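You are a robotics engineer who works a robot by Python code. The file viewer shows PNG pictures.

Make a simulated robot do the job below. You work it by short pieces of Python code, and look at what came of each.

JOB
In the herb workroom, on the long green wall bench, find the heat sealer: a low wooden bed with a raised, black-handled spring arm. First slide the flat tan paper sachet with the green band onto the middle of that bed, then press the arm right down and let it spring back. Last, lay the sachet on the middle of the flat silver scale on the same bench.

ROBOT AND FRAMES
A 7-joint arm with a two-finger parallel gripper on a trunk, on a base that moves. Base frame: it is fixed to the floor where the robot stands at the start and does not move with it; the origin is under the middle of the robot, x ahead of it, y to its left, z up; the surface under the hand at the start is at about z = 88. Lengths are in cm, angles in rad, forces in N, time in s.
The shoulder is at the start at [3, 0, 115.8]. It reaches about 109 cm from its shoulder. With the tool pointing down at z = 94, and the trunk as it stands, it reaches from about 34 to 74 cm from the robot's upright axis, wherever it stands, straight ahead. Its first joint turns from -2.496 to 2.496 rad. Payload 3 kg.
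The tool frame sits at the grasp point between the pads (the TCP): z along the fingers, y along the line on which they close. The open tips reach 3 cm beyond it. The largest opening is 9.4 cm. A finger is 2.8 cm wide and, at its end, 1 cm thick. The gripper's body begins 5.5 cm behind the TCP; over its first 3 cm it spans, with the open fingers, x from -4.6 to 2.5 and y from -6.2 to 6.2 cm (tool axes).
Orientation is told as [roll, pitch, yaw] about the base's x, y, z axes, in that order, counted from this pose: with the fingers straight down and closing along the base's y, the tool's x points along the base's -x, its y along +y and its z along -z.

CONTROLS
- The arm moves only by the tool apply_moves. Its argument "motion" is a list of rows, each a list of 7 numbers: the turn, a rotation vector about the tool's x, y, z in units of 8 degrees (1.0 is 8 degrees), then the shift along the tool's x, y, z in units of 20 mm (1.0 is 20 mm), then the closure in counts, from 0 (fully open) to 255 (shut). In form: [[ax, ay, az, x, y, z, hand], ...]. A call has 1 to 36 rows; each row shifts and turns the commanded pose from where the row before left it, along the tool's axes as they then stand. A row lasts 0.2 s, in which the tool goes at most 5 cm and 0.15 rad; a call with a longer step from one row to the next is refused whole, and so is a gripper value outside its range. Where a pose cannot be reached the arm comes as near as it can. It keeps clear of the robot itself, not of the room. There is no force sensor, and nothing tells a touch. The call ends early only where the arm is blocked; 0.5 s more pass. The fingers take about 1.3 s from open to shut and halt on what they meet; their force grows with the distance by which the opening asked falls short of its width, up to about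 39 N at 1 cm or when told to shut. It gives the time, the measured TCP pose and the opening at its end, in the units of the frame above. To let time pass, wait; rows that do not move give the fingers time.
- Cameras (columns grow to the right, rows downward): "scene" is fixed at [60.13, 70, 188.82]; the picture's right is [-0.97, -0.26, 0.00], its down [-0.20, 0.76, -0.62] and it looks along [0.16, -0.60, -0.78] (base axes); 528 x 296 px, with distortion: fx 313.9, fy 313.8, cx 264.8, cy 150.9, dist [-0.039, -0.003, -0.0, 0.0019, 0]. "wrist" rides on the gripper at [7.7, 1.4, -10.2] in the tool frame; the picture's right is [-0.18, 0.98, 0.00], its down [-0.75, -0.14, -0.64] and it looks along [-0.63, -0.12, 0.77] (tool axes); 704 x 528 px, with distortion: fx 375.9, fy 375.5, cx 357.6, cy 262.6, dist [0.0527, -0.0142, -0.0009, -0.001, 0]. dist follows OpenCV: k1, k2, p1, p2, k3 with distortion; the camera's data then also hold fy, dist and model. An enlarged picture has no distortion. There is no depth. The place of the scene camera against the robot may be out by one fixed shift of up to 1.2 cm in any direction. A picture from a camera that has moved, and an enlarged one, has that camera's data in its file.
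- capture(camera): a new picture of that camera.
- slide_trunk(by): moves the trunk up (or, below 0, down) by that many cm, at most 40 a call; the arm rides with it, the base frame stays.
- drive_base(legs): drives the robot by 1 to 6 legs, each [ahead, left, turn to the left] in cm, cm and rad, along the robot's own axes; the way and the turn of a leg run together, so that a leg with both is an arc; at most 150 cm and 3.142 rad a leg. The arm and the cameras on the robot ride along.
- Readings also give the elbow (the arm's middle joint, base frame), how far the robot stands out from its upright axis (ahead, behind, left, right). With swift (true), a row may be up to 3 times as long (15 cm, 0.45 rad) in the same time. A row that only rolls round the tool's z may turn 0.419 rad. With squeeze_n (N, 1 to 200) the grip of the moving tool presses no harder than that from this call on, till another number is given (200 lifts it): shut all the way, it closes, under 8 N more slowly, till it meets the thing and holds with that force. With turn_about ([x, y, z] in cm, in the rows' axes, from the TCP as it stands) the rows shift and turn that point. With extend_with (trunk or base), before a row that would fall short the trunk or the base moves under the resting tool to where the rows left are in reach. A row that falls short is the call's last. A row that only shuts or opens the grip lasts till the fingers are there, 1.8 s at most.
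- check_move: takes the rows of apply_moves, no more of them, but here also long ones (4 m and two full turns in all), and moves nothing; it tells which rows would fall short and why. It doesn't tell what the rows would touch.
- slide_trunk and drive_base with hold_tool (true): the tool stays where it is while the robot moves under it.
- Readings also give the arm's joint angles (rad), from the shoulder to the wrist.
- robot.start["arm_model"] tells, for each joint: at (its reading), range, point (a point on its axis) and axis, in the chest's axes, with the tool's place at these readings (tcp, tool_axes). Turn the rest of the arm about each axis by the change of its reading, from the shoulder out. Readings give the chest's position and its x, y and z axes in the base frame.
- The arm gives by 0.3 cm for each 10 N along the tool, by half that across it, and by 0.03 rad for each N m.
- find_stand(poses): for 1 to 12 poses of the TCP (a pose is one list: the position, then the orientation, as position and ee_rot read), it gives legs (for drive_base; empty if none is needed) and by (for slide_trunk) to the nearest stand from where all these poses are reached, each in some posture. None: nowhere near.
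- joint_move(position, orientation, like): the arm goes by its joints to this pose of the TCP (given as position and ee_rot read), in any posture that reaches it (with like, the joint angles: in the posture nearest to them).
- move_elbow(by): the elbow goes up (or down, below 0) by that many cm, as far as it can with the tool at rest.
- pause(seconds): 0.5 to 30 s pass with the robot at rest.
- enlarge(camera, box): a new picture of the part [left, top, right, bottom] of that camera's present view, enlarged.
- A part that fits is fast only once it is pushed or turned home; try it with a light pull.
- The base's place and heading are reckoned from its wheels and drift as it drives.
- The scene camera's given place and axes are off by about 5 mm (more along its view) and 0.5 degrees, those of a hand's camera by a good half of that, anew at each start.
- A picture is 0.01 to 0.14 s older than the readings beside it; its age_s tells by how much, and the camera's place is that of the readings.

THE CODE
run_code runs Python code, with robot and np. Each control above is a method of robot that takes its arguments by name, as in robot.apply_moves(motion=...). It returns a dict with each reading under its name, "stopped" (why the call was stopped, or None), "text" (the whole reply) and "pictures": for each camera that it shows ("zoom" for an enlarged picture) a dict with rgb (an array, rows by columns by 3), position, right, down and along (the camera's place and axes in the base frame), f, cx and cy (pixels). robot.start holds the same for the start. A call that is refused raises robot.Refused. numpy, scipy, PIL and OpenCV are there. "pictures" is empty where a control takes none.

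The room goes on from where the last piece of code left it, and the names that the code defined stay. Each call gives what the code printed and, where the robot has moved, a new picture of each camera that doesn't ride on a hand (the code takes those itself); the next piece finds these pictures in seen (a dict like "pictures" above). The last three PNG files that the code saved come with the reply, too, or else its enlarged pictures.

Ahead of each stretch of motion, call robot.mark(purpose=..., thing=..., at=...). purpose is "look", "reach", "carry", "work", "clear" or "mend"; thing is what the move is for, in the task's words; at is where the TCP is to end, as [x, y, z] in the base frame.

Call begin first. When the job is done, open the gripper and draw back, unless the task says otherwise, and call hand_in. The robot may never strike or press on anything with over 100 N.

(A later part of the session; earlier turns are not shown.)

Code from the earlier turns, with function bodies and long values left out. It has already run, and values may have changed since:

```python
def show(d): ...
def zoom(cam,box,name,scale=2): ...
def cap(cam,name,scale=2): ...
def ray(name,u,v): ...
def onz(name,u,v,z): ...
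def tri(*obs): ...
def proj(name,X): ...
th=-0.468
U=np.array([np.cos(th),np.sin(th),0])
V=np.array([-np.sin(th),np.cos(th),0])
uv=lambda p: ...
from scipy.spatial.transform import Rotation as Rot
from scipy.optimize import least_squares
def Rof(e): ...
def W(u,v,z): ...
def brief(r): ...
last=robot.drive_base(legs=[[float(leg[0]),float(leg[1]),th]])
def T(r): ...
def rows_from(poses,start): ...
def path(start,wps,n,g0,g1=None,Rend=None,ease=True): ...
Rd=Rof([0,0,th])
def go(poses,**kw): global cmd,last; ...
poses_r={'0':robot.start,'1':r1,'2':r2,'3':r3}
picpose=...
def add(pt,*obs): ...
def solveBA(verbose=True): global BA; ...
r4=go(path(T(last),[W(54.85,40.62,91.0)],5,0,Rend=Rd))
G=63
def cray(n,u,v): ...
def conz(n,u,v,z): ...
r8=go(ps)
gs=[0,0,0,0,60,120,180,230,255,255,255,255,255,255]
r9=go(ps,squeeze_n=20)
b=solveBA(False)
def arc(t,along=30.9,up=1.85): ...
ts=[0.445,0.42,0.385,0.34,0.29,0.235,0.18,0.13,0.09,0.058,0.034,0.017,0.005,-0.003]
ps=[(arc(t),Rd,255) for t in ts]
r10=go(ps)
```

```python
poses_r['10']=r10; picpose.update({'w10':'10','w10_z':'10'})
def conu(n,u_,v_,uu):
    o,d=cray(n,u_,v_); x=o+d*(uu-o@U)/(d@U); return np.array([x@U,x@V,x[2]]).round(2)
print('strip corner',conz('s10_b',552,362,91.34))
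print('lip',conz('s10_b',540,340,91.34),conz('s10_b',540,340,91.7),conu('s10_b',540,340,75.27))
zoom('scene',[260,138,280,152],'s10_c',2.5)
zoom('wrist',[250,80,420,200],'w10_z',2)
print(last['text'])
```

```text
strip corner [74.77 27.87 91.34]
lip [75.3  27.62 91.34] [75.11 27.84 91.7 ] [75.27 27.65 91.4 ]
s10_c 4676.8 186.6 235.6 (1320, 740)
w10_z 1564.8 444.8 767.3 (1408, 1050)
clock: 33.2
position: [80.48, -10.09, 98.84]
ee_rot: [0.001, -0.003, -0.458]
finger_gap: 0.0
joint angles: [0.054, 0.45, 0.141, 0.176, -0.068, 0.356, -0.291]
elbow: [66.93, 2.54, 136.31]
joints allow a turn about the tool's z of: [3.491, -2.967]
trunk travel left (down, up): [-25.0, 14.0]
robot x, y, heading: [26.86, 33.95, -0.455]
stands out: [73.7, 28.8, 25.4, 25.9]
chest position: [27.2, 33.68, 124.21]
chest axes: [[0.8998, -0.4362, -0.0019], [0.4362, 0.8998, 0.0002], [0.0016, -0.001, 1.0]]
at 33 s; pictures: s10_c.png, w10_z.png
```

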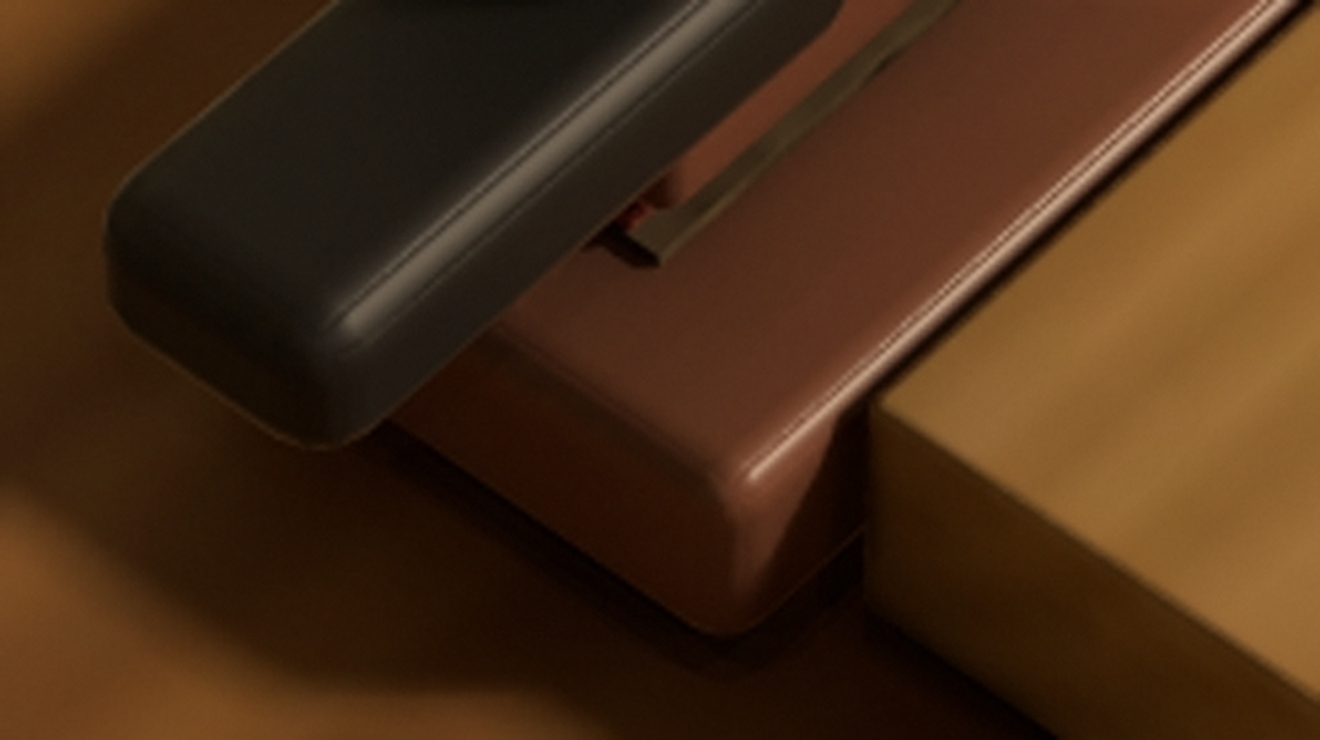

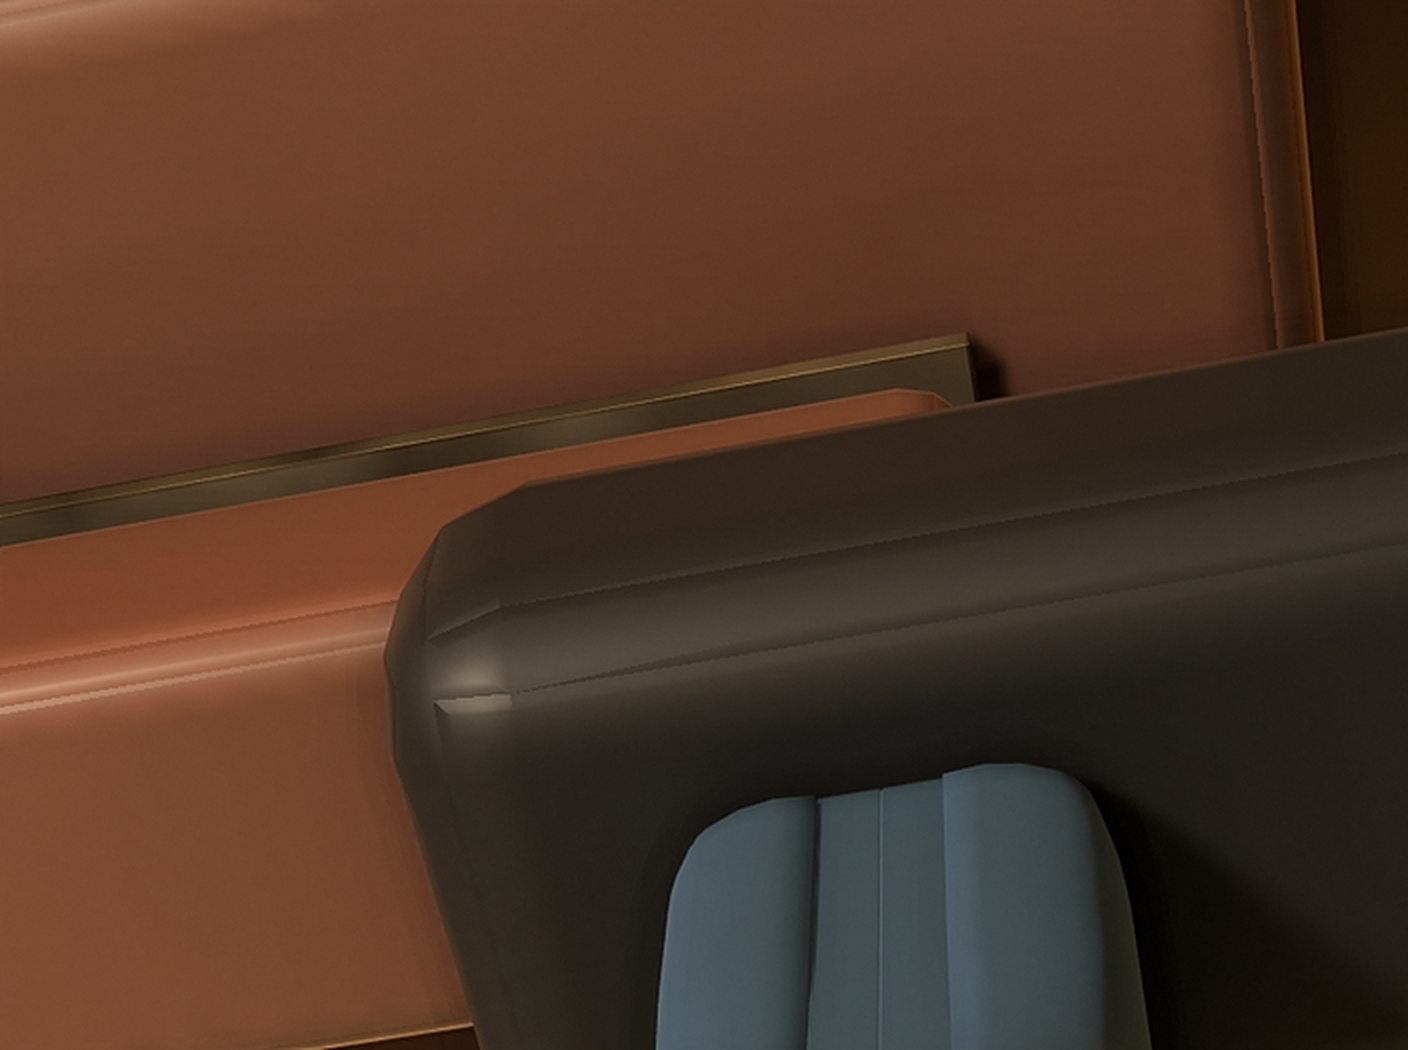

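```python
# commanded pose carried through the last calls
def M(p,R): m=np.eye(4); m[:3,:3]=R; m[:3,3]=p; return m
Cm=M(W(66.5,14.15,94.75),Rd)
Cm=Cm@np.linalg.inv(M(*T(r8)))@M(W(76.08,23.7,112.2),Rd)
Cm=Cm@np.linalg.inv(M(*T(r9)))@M(arc(-0.003),Rd)
print(uv(Cm[:3,3]),Rot.from_matrix(Cm[:3,:3]@Rd.T).as_rotvec())
def go_from(start,poses,**kw):
    global last,cmd
    last=robot.apply_moves(motion=rows_from(poses,start),**kw); cmd=poses[-1]
    brief(last); print('err',(np.array(last['position'])-cmd[0]).round(2), Rot.from_matrix(Rof(last['ee_rot'])@cmd[1].T).as_rotvec().round(4))
    return last
robot.mark(purpose='clear',thing='let the sealer arm spring back',at=W(75,23,112.5).round(1).tolist())
ps=[(arc(t),Rd,255) for t in (0.03,0.09,0.17,0.26,0.35,0.42,0.465)]+[(W(75,23,112.5),Rd,255)]
r11=go_from((Cm[:3,3],Cm[:3,:3]),ps)
zoom('scene',[240,85,350,172],'s11_hand',2.5)
cap('wrist','w11',1)
```

```text
[76.4 27.1 98. ] [ 0.00045222 -0.00357544  0.00499397]
{'clock': 35.3, 'position': [77.19, -13.19, 112.72], 'ee_rot': [0.0, -0.005, -0.466], 'finger_gap': 0.0, 'stopped': None, 'robot x, y, heading': [26.84, 33.95, -0.455], 'joint angles': [0.11, 0.367, 0.15, 0.183, -0.14, 0.429, -0.326], 'elbow': [62.32, 1.78, 146.65]} uv [ 74.8  23.  112.7]
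err [-0.12  0.12  0.22] [-0.0023 -0.0045  0.002 ]
s11_hand 1064.0 161.2 224.3 (1320, 740)
at 35 s; pictures: scene, s11_hand.png, w11.png
```

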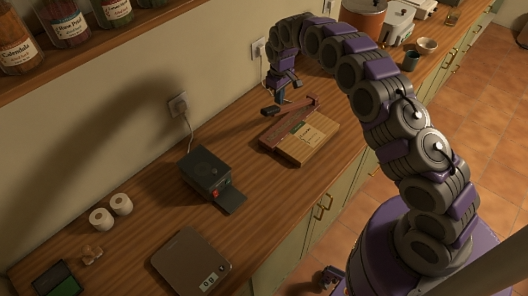

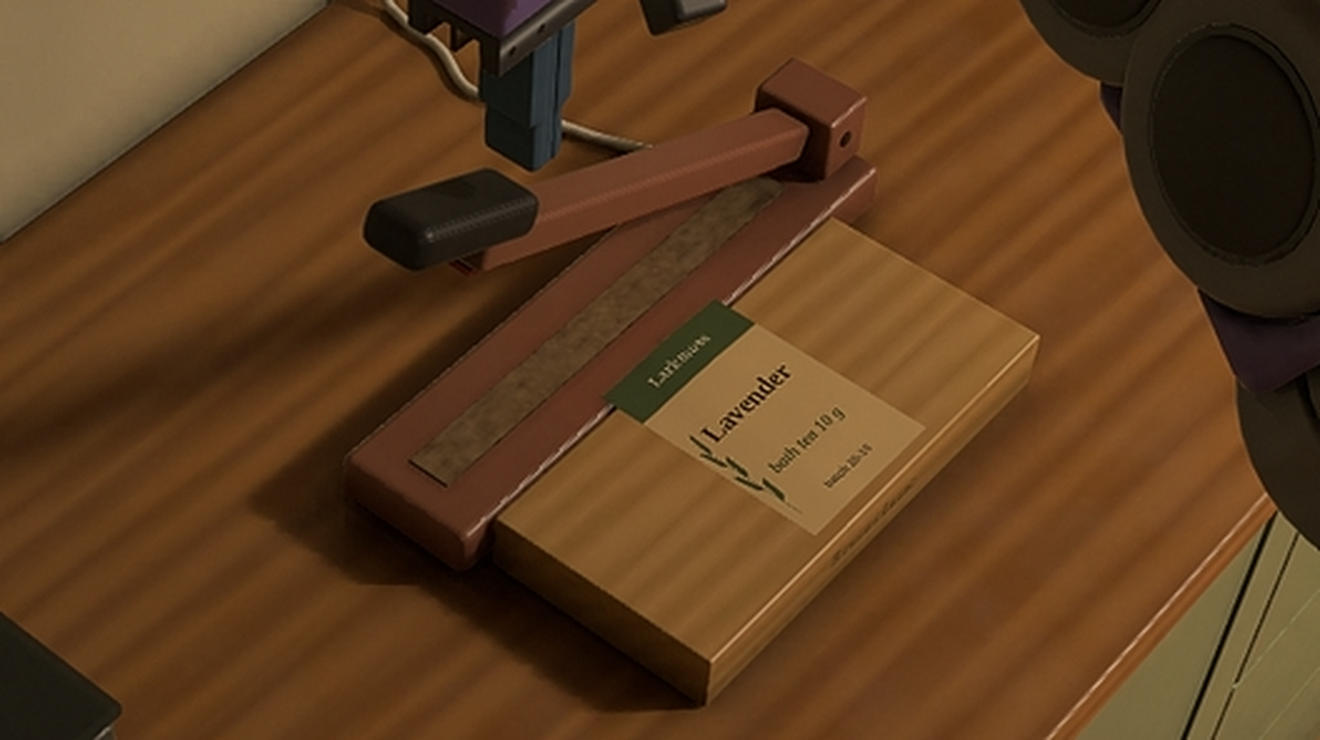

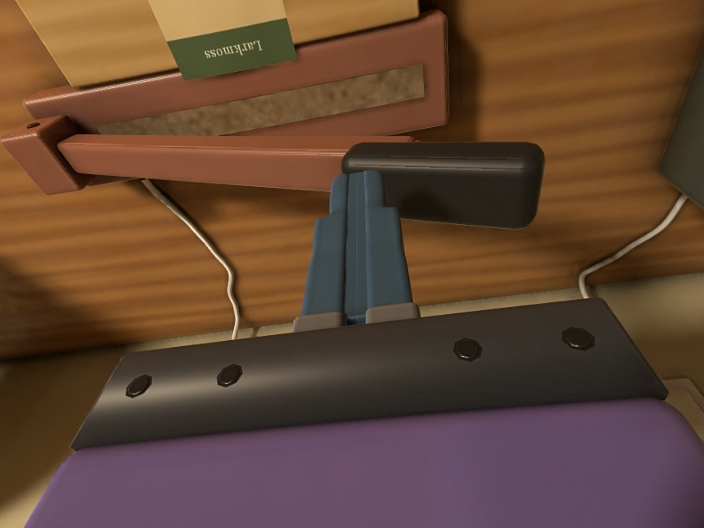

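```python
Rs=Rof([0,0,th-0.006])
robot.mark(purpose='reach',thing='tan paper sachet on the bed',at=W(66.3,14.1,94.3).round(1).tolist())
ps=path(T(last),[W(70,18.8,110.5),W(66.9,15,104),W(66.3,14.1,98.5),W(66.3,14.1,95.3)],14,255,Rend=Rs)
ps=[(a,b_,255 if i<1 else 0) for i,(a,b_,_) in enumerate(ps)]
print([uv(a).tolist() for a,_,_ in ps])
r12=go(ps,squeeze_n=200)
cap('wrist','w12',2)
zoom('wrist',[150,0,570,315],'w12_sach',2)
```

```text
[[74.1, 22.5, 112.6], [73.2, 21.7, 112.3], [72.0, 20.7, 111.8], [70.8, 19.6, 111.1], [69.7, 18.4, 110.2], [68.6, 17.3, 108.7], [67.7, 16.1, 106.8], [67.1, 15.2, 104.8], [66.7, 14.7, 102.8], [66.4, 14.3, 100.8], [66.3, 14.1, 98.9], [66.3, 14.1, 97.3], [66.3, 14.1, 96.1], [66.3, 14.1, 95.3]]
{'clock': 38.5, 'position': [65.56, -17.16, 95.08], 'ee_rot': [0.003, -0.002, -0.472], 'finger_gap': 9.39, 'stopped': None, 'robot x, y, heading': [26.85, 33.95, -0.455], 'joint angles': [0.211, 0.424, 0.23, 0.257, -0.176, 0.274, -0.513], 'elbow': [57.27, -4.55, 136.07]} uv [66.3 14.3 95.1]
err [ 0.03  0.16 -0.22] [ 0.0018 -0.0031  0.002 ]
w12_sach 637.9 347.4 435.8 (1408, 1050)
at 38 s; pictures: scene, w12.png, w12_sach.png
```

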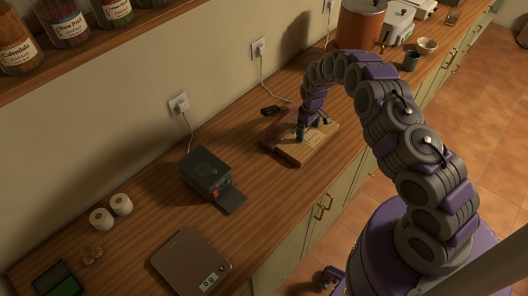

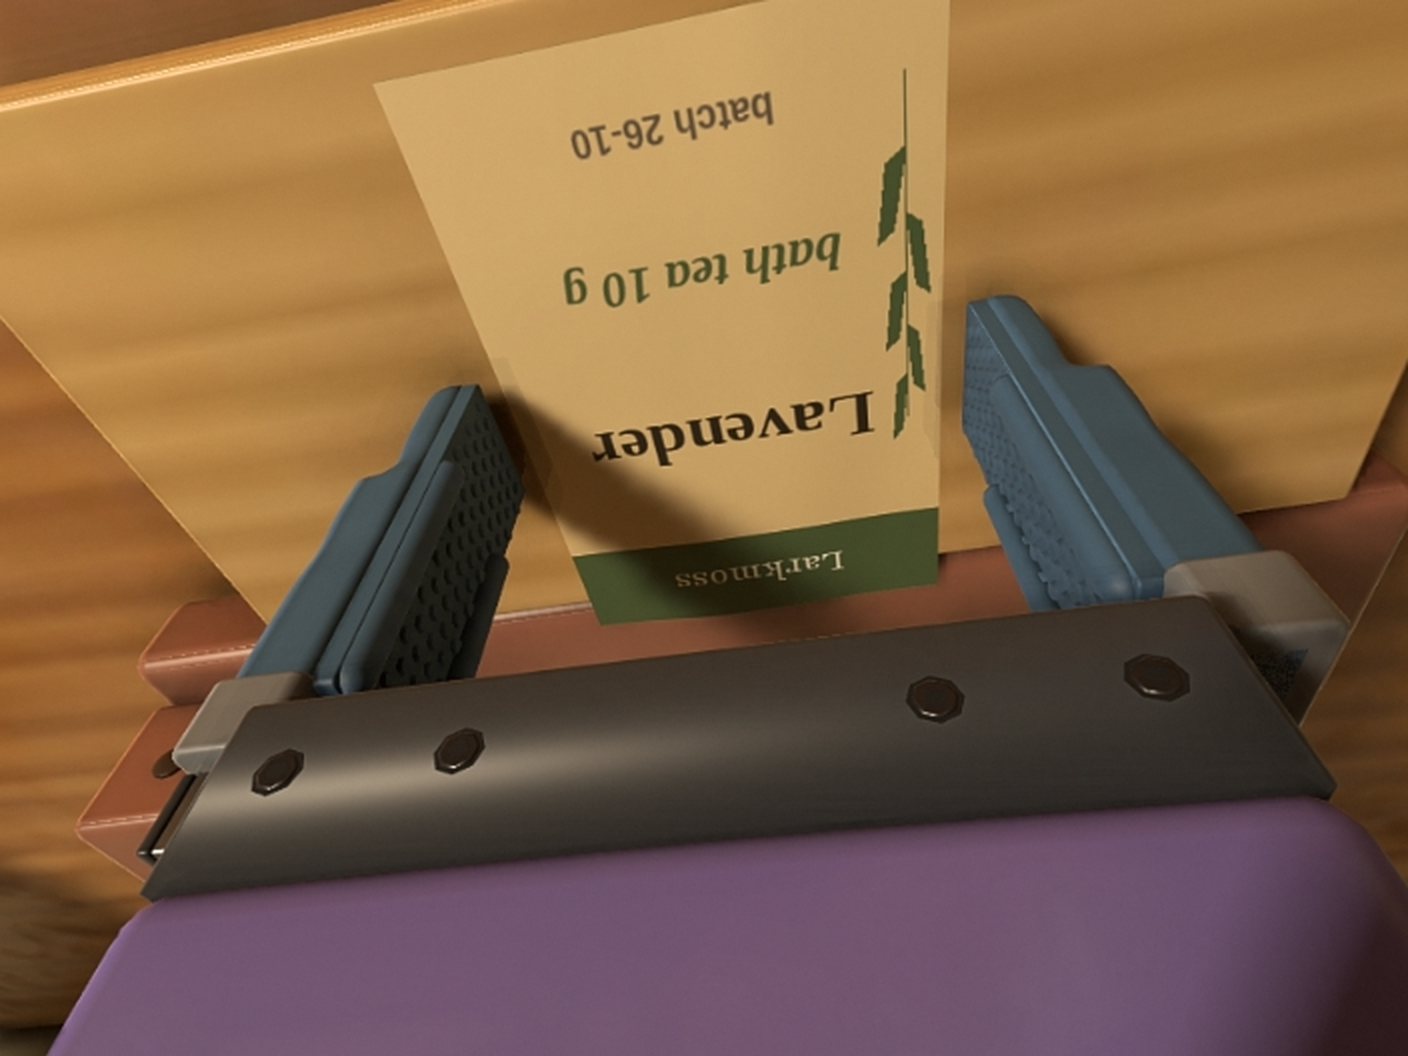

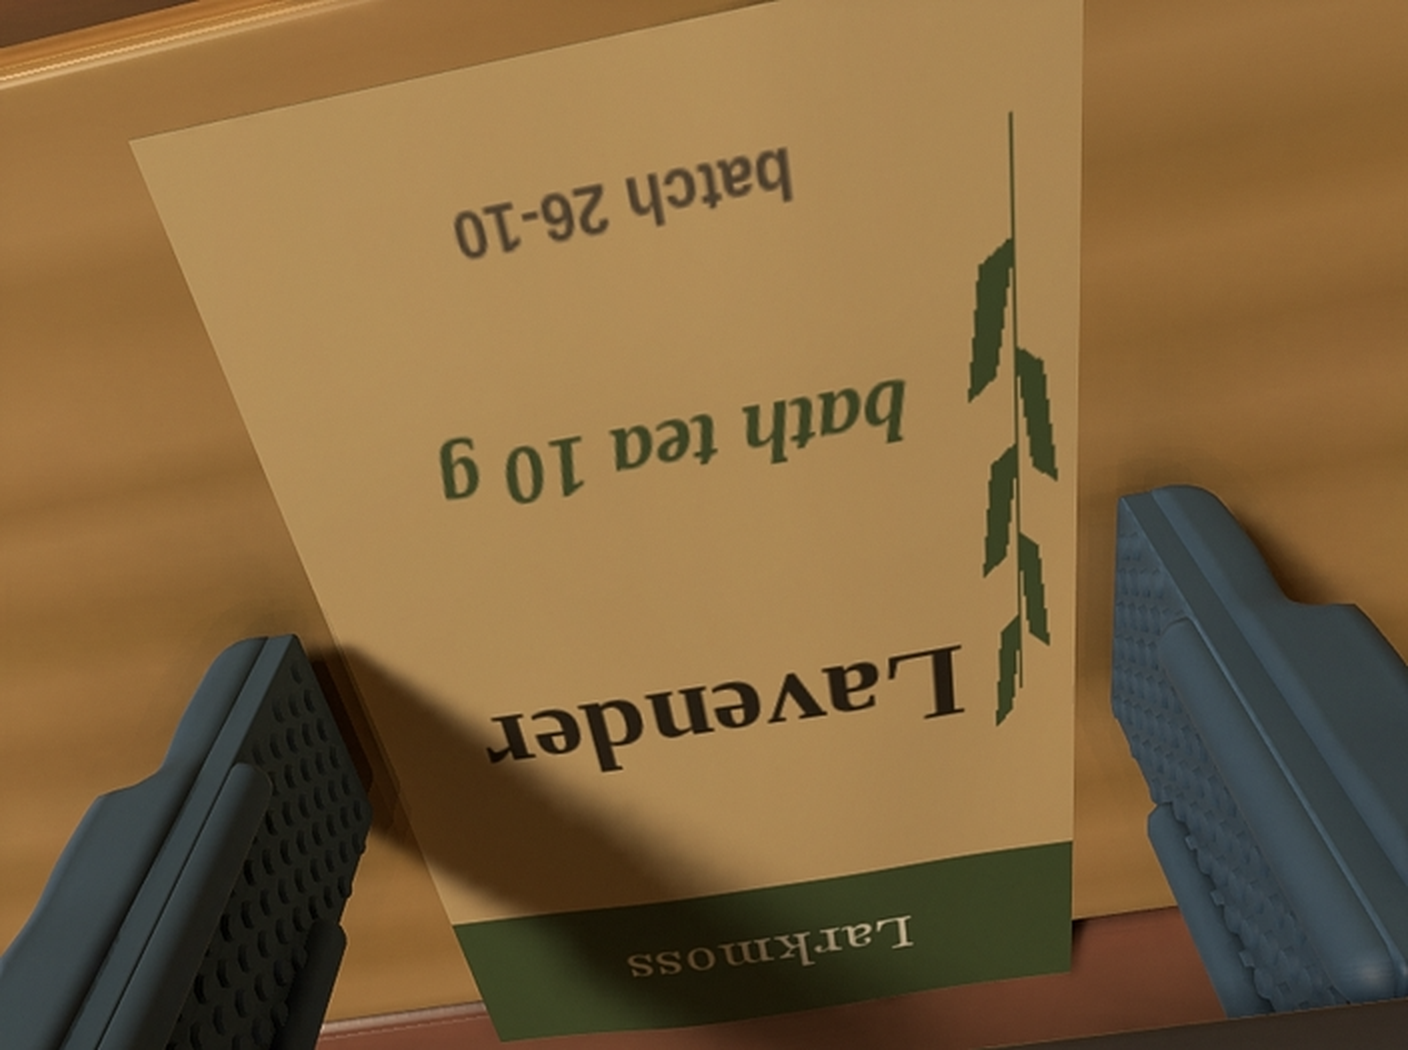

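```python
poses_r['12']=r12; picpose.update({'w12':'12','w12_sach':'12'})
def intool(n,r,pts):
    p,R=T(r); rs=[]
    for u_,v_ in pts:
        o,d=ray(n,u_,v_); rs.append((R.T@(o-p)+BA['wt'],Rot.from_rotvec(BA['wr']).apply(R.T@d)))
    return rs
def fit_sachet(n,r,pts):
    rs=intool(n,r,pts); p,R=T(r)
    mod=np.array([[6.5,-4.5],[-3.9,-4.5],[-3.9,4.5],[-6.5,4.5]])  # D,gA,gB,B
    nz=R.T@np.array([0,0,-1.])
    def f(x):
        out=[]
        for (o,d),m in zip(rs,mod):
            c,s=np.cos(x[3]),np.sin(x[3]); q=np.array([x[0]+c*m[0]-s*m[1],x[1]+s*m[0]+c*m[1],0]); q[2]=x[2]-(nz[0]*q[0]+nz[1]*q[1])/nz[2]
            out.extend(np.cross(q-o,d))
        return out
    s=least_squares(f,[0,0,3.5,0]); return s.x.round(3),round(s.cost,4)
print(fit_sachet('w4_sach',r4,[(126,136),(465,935),(1096,846),(1093,979)]))
print(fit_sachet('w12_sach',r12,[(129,142),(453,925),(1073,841),(1071,971)]))
```

```text
(array([ 0.029, -0.027,  3.506, -0.008]), np.float64(0.0005))
(array([-5.000e-02, -2.650e-01,  3.747e+00, -3.000e-03]), np.float64(0.0003))
at 38 s; pictures: none, as the robot has not moved
```

```python
p,R=T(last)
q=p-0.25*V; q[2]=94.32
ps=[(p-0.2*V-np.array([0,0,0.35]),Rs,0),(q+np.array([0,0,0.1]),Rs,0),(q,Rs,0),(q,Rs,0),(q,Rs,G)]
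r13=go(ps,squeeze_n=8)
cap('wrist','w13',2)
zoom('scene',[285,105,335,150],'s13_b',2.5)
```

```text
{'clock': 41.2, 'position': [65.57, -17.42, 94.7], 'ee_rot': [0.0, 0.005, -0.475], 'finger_gap': 6.97, 'stopped': None, 'robot x, y, heading': [26.84, 33.95, -0.455], 'joint angles': [0.211, 0.431, 0.229, 0.248, -0.168, 0.278, -0.517], 'elbow': [57.28, -4.81, 135.38]} uv [66.4 14.  94.7]
err [ 0.12 -0.04  0.38] [ 0.0023  0.0044 -0.001 ]
s13_b 2060.6 -33.2 301.7 (1320, 740)
at 41 s; pictures: scene, w13.png, s13_b.png
```

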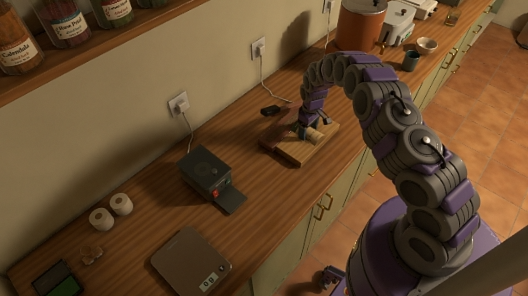

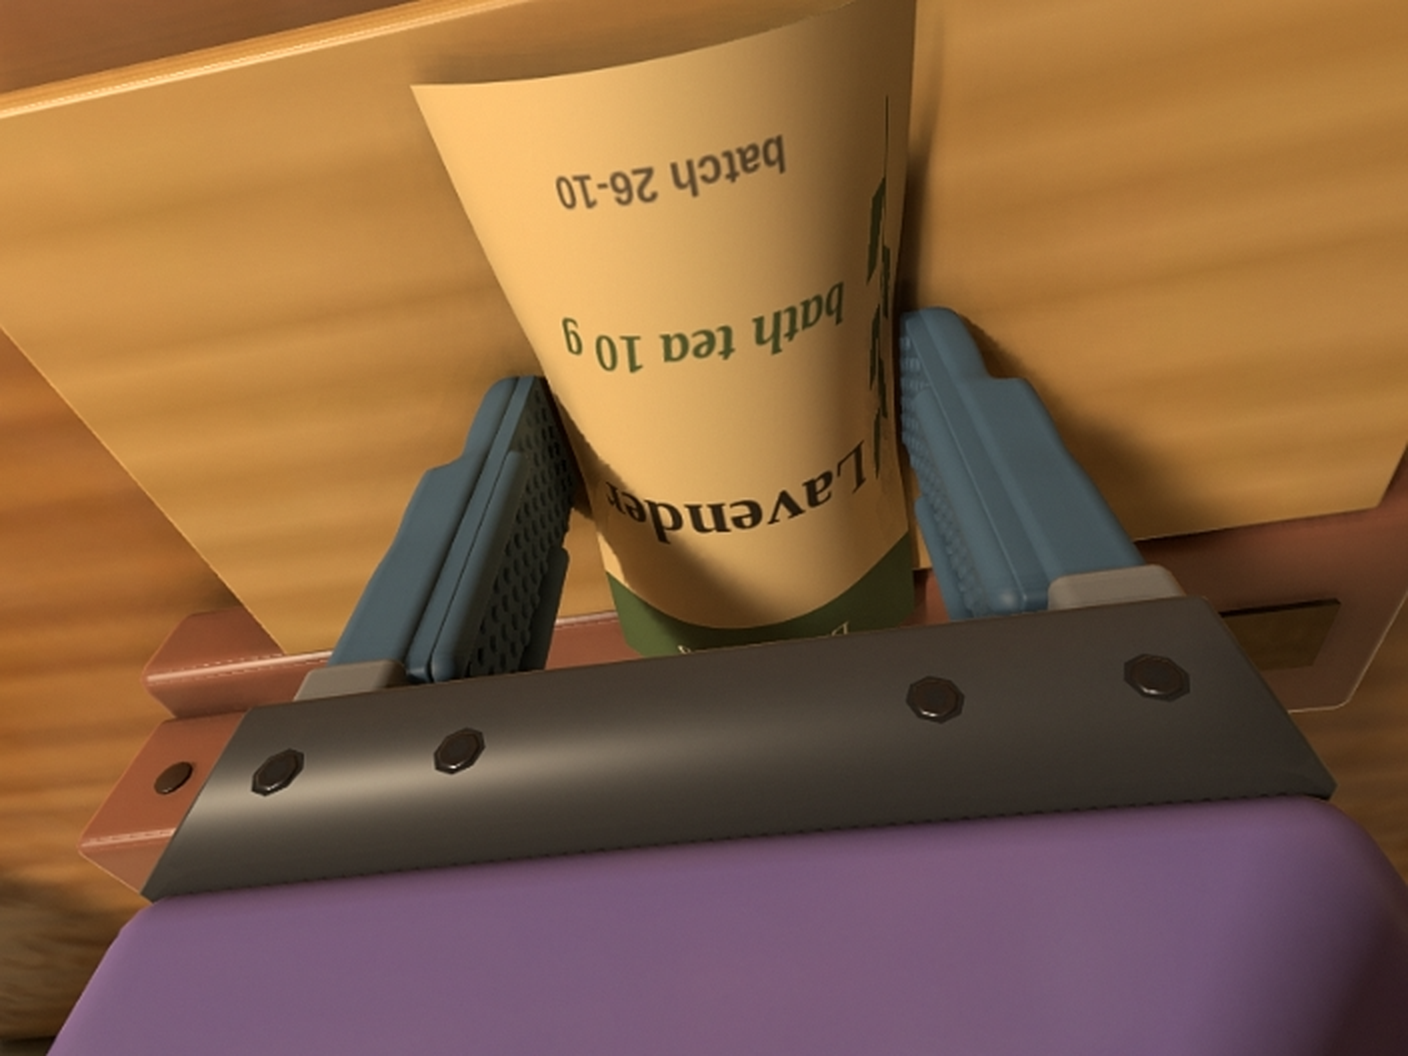

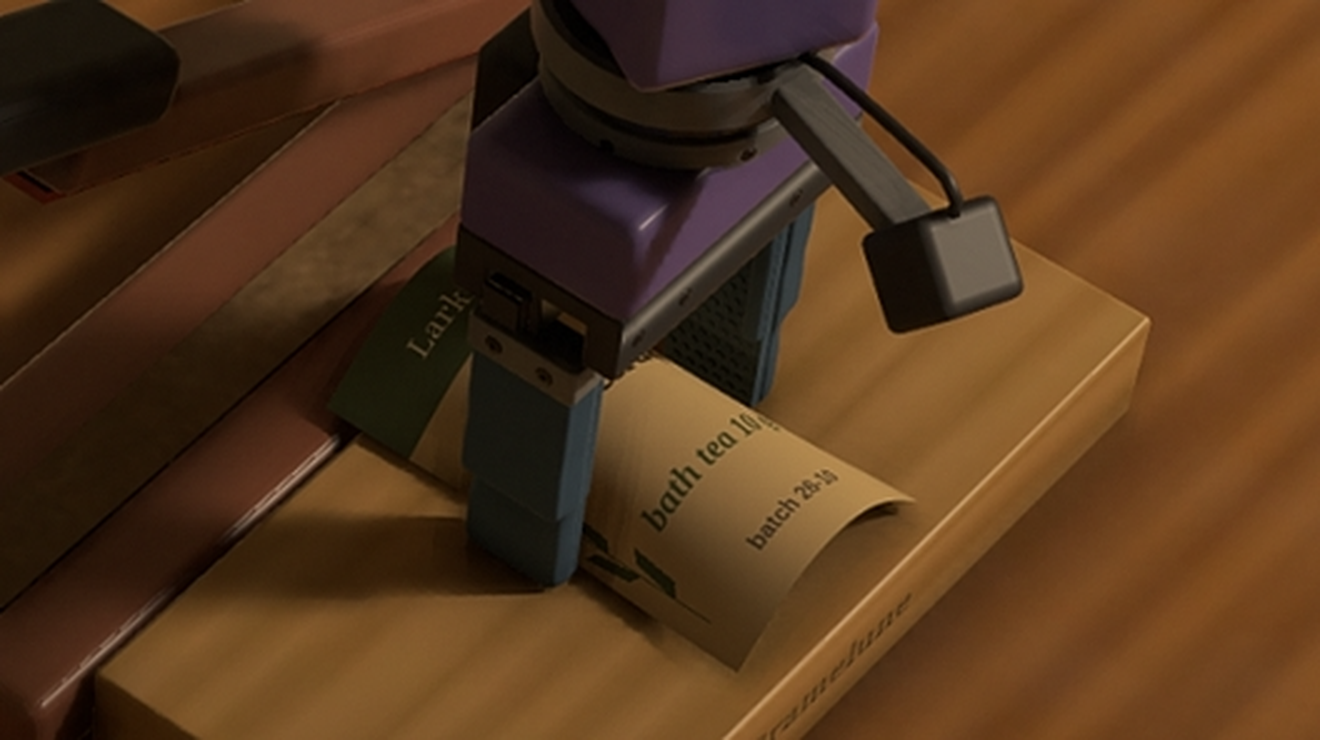

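```python
zs=89.33
E=dict(back=[(330,366),(620,112)],right=[(700,118),(1015,422)],front=[(1015,512),(815,728)],left=[(325,455),(550,728)])
ee={k:[conz('s_scale',*q,zs) for q in v] for k,v in E.items()}
for k in ee: print(k,ee[k])
uc=(np.mean([x[0] for x in ee['back']])+np.mean([x[0] for x in ee['front']]))/2
vc=(np.mean([x[1] for x in ee['left']])+np.mean([x[1] for x in ee['right']]))/2
print(uc,vc,conz('s_scale',948,478,zs),conz('s_scale',876,511,zs))
robot.mark(purpose='carry',thing='tan paper sachet to the middle of the silver scale',at=W(uc+0.3,vc,93.1).round(1).tolist())
ps=path(T(last),[W(66.0,14.6,97.5),W(63.5,22,99.3),W(60.5,45,99.3),W(61,68,98.8),W(uc+0.2,vc-1.5,96.8),W(uc+0.3,vc,94.8)],30,G,Rend=Rd)
# start with a straight lift
p,R=T(last)
ps=[(p+np.array([0,0,0.8]),R,G),(p+np.array([0,0,1.9]),R,G)]+path((p+np.array([0,0,1.9]),R),[W(65.6,15.5,98.2),W(63.5,24,99.3),W(60.5,45,99.3),W(61,68,98.8),W(uc+0.2,vc-1.8,96.6),W(uc+0.3,vc,94.8)],26,G,Rend=Rd)
print([uv(a).tolist() for a,_,_ in ps])
print(robot.check_move(motion=rows_from(ps,T(last)))['text'])
```

```text
back [array([72.77, 87.45, 89.33]), array([72.66, 74.22, 89.33])]
right [array([70.18, 72.34, 89.33]), array([52.9 , 72.34, 89.33])]
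front [array([50.65, 74.51, 89.33]), array([50.56, 83.85, 89.33])]
left [array([70.26, 89.45, 89.33]), array([57.15, 89.76, 89.33])]
61.660000000000004 80.9725 [53.24 75.27 89.33] [54.29 77.73 89.33]
[[66.4, 14.0, 95.5], [66.4, 14.0, 96.6], [66.0, 14.7, 97.5], [65.5, 15.7, 98.3], [64.9, 17.3, 98.7], [64.4, 19.4, 99.0], [63.9, 21.9, 99.2], [63.4, 24.5, 99.3], [62.8, 27.4, 99.3], [62.3, 30.4, 99.3], [61.8, 33.6, 99.3], [61.3, 36.9, 99.3], [60.9, 40.3, 99.3], [60.6, 43.8, 99.3], [60.4, 47.3, 99.3], [60.3, 50.8, 99.3], [60.3, 54.3, 99.2], [60.4, 57.8, 99.1], [60.6, 61.1, 99.1], [60.8, 64.4, 98.9], [61.0, 67.4, 98.8], [61.1, 70.3, 98.6], [61.4, 73.1, 98.3], [61.6, 75.5, 97.8], [61.7, 77.5, 97.2], [61.9, 79.1, 96.6], [61.9, 80.2, 95.7], [62.0, 81.0, 94.8]]
every row is in reach
at 41 s; pictures: scene
```

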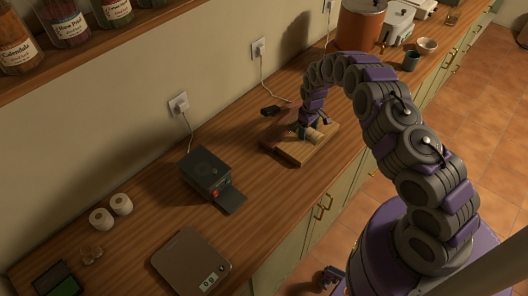

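```python
r14=go(ps)
cap('wrist','w14',2)
zoom('scene',[130,205,250,296],'s14_scale',2.5)
```

```text
{'clock': 48.0, 'position': [91.88, 44.13, 94.12], 'ee_rot': [-0.004, 0.0, -0.475], 'finger_gap': 7.0, 'stopped': None, 'robot x, y, heading': [26.84, 33.95, -0.455], 'joint angles': [-0.4, 0.45, -0.183, 0.223, 0.098, 0.295, 0.721], 'elbow': [76.27, 40.07, 134.32]} uv [62.1 80.8 94.1]
err [ 0.06 -0.19 -0.68] [-0.0036  0.0018 -0.007 ]
s14_scale 992.3 504.9 -171.5 (1320, 740)
at 48 s; pictures: scene, w14.png, s14_scale.png
```

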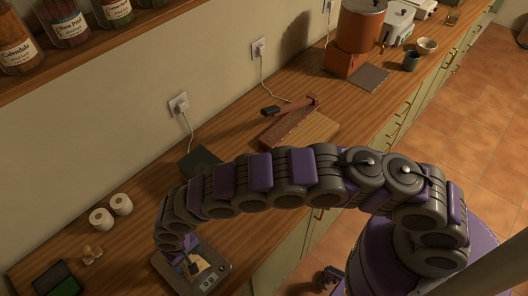

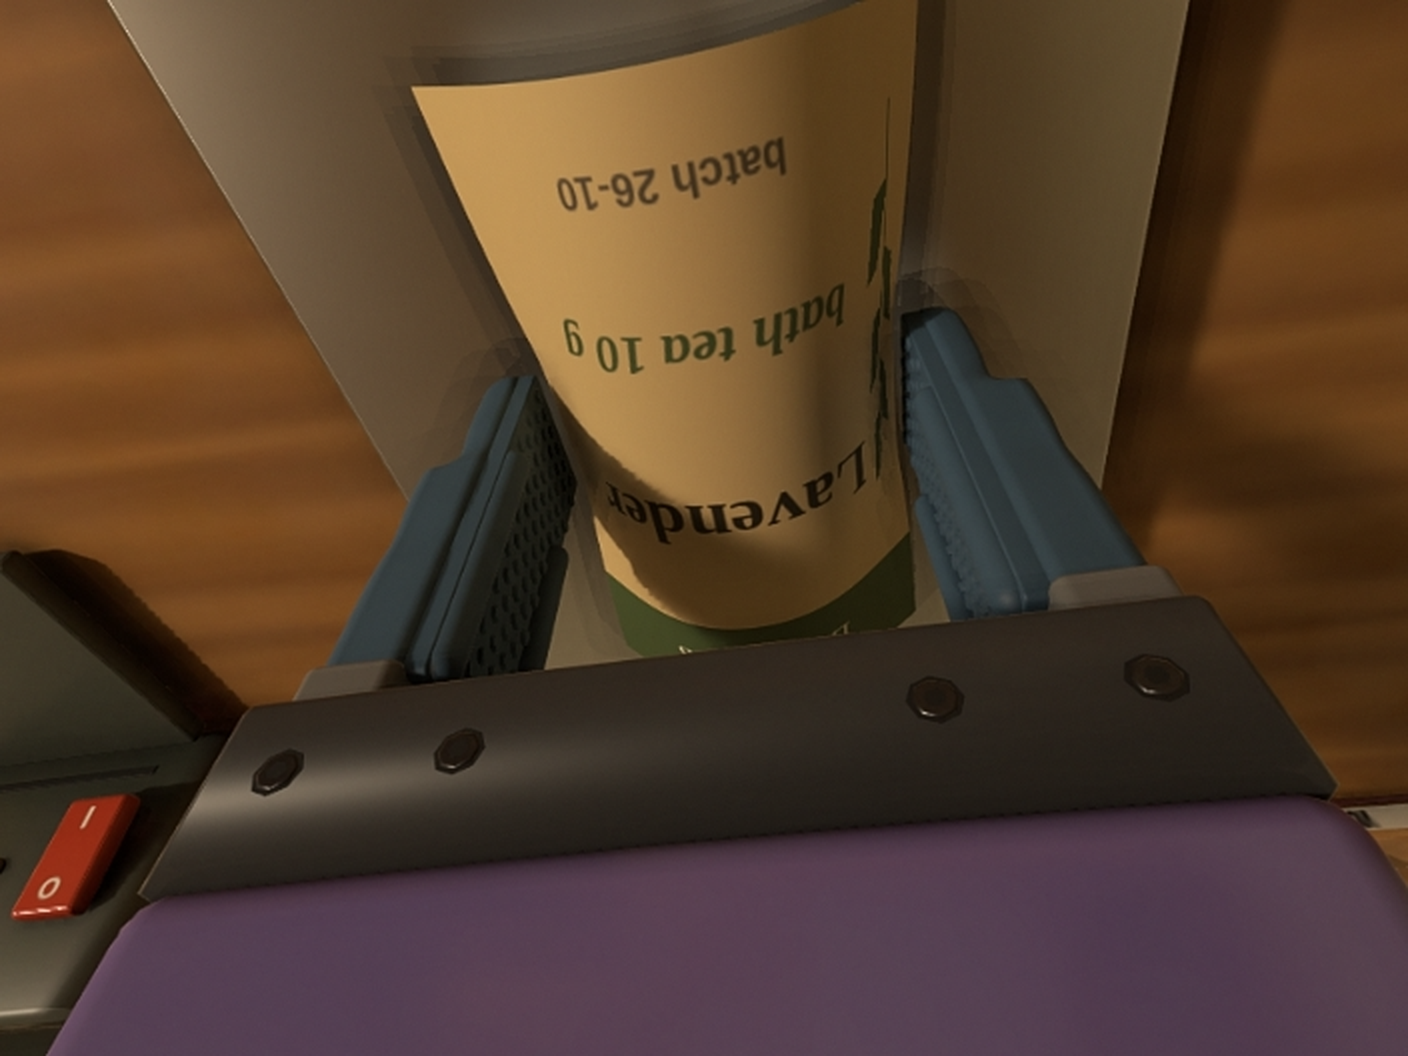

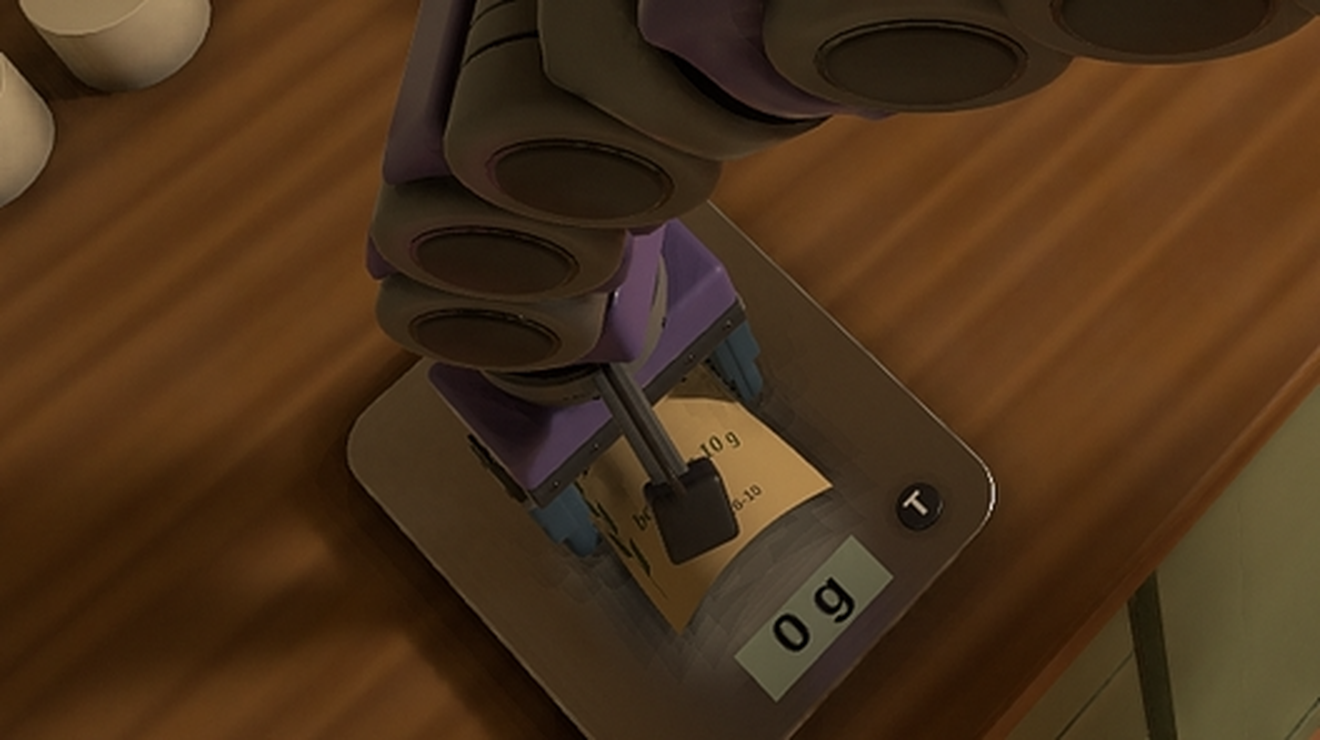

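```python
p,R=T(r14)
rs=intool('w14',r14,[(110,0),(408,497),(1190,0),(1102,485)])
for z in (89.0,89.3,89.6,89.9):
    pts=[]
    for o,d in rs:
        o=p+R@o; d=R@d; x=o+d*(z-o[2])/d[2]; pts.append((x@U,x@V))
    pts=np.array(pts); print(z,pts.round(2).tolist(),(pts[2:,1].mean()-pts[:2,1].mean()).round(2),pts[:,1].mean().round(2))
```

```text
89.0 [[54.07, 72.06], [64.49, 72.12], [57.28, 89.33], [67.29, 89.37]] 17.26 80.72
89.3 [[54.08, 72.26], [64.29, 72.32], [57.22, 89.19], [67.04, 89.23]] 16.92 80.75
89.6 [[54.08, 72.46], [64.09, 72.52], [57.16, 89.05], [66.78, 89.09]] 16.58 80.78
89.9 [[54.08, 72.66], [63.89, 72.72], [57.1, 88.9], [66.52, 88.95]] 16.24 80.81
at 48 s; pictures: none, as the robot has not moved
```

```python
p,R=T(last)
q=p.copy(); q[2]=92.85
ps=[(p+(q-p)*s,Rd,G) for s in (0.45,0.8,1,1)]+[(q,Rd,42),(q,Rd,20),(q,Rd,0)]
r15=go(ps)
cap('wrist','w15',2)
zoom('scene',[130,205,250,296],'s15_scale',2.5)
```

```text
{'clock': 54.8, 'position': [91.91, 44.14, 92.76], 'ee_rot': [-0.002, -0.003, -0.467], 'finger_gap': 9.43, 'stopped': None, 'robot x, y, heading': [26.84, 33.95, -0.455], 'joint angles': [-0.398, 0.459, -0.185, 0.22, 0.086, 0.29, 0.723], 'elbow': [76.41, 40.45, 133.31]} uv [62.1 80.9 92.8]
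err [ 0.03  0.01 -0.09] [-0.0031 -0.0018  0.001 ]
s15_scale 992.3 504.9 -171.5 (1320, 740)
at 55 s; pictures: scene, w15.png, s15_scale.png
```

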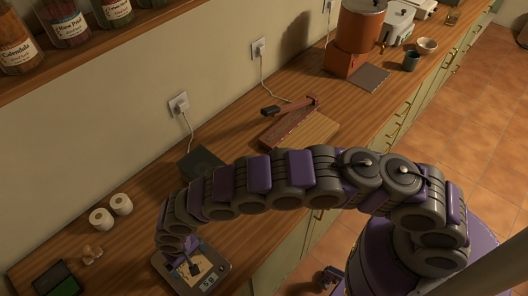

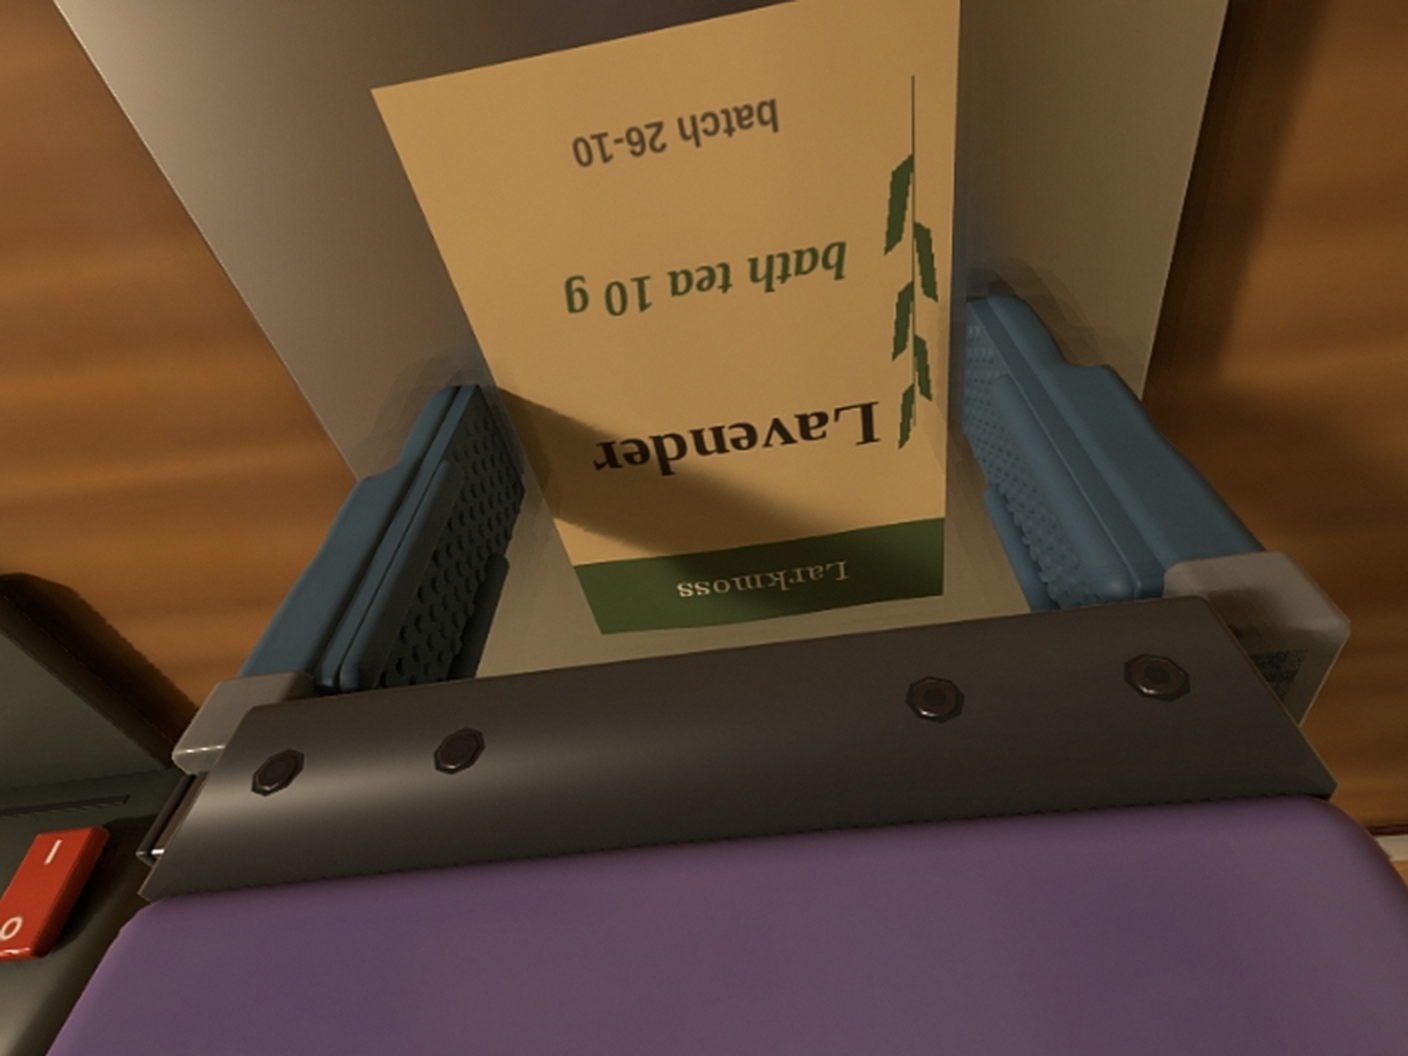

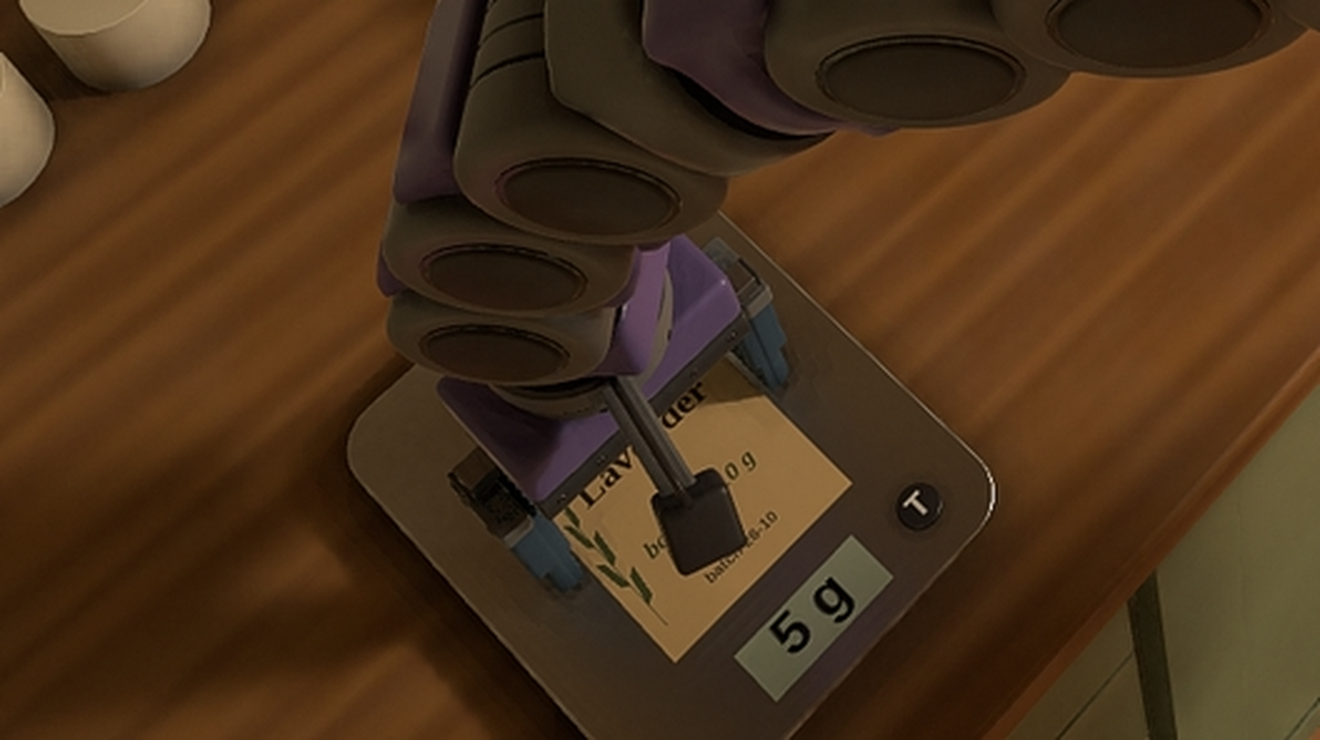

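```python
p,R=T(last)
end=W(50,68,113)
robot.mark(purpose='clear',thing='tan paper sachet on the scale',at=end.round(1).tolist())
ps=path(T(last),[p+np.array([0,0,4.0]),W(60,78.5,104),end],12,0,Rend=Rd)
r16=go(ps)
zoom('scene',[130,205,250,296],'s16_scale',2.5)
zoom('scene',[150,60,360,225],'s16_all',2.5)
cap('wrist','w16',2)
```

```text
{'clock': 57.6, 'position': [75.1, 38.04, 113.32], 'ee_rot': [0.001, -0.001, -0.468], 'finger_gap': 9.43, 'stopped': None, 'robot x, y, heading': [26.84, 33.95, -0.455], 'joint angles': [-0.532, 0.182, -0.059, 0.482, 0.166, 0.223, 0.482], 'elbow': [62.3, 37.76, 155.78]} uv [ 49.9  67.8 113.3]
err [-0.2  -0.09  0.32] [ 0.0004 -0.0013  0.    ]
s16_scale 992.3 504.9 -171.5 (1320, 740)
s16_all 557.9 282.1 163.2 (1320, 740)
at 58 s; pictures: scene, s16_scale.png, s16_all.png, w16.png
```

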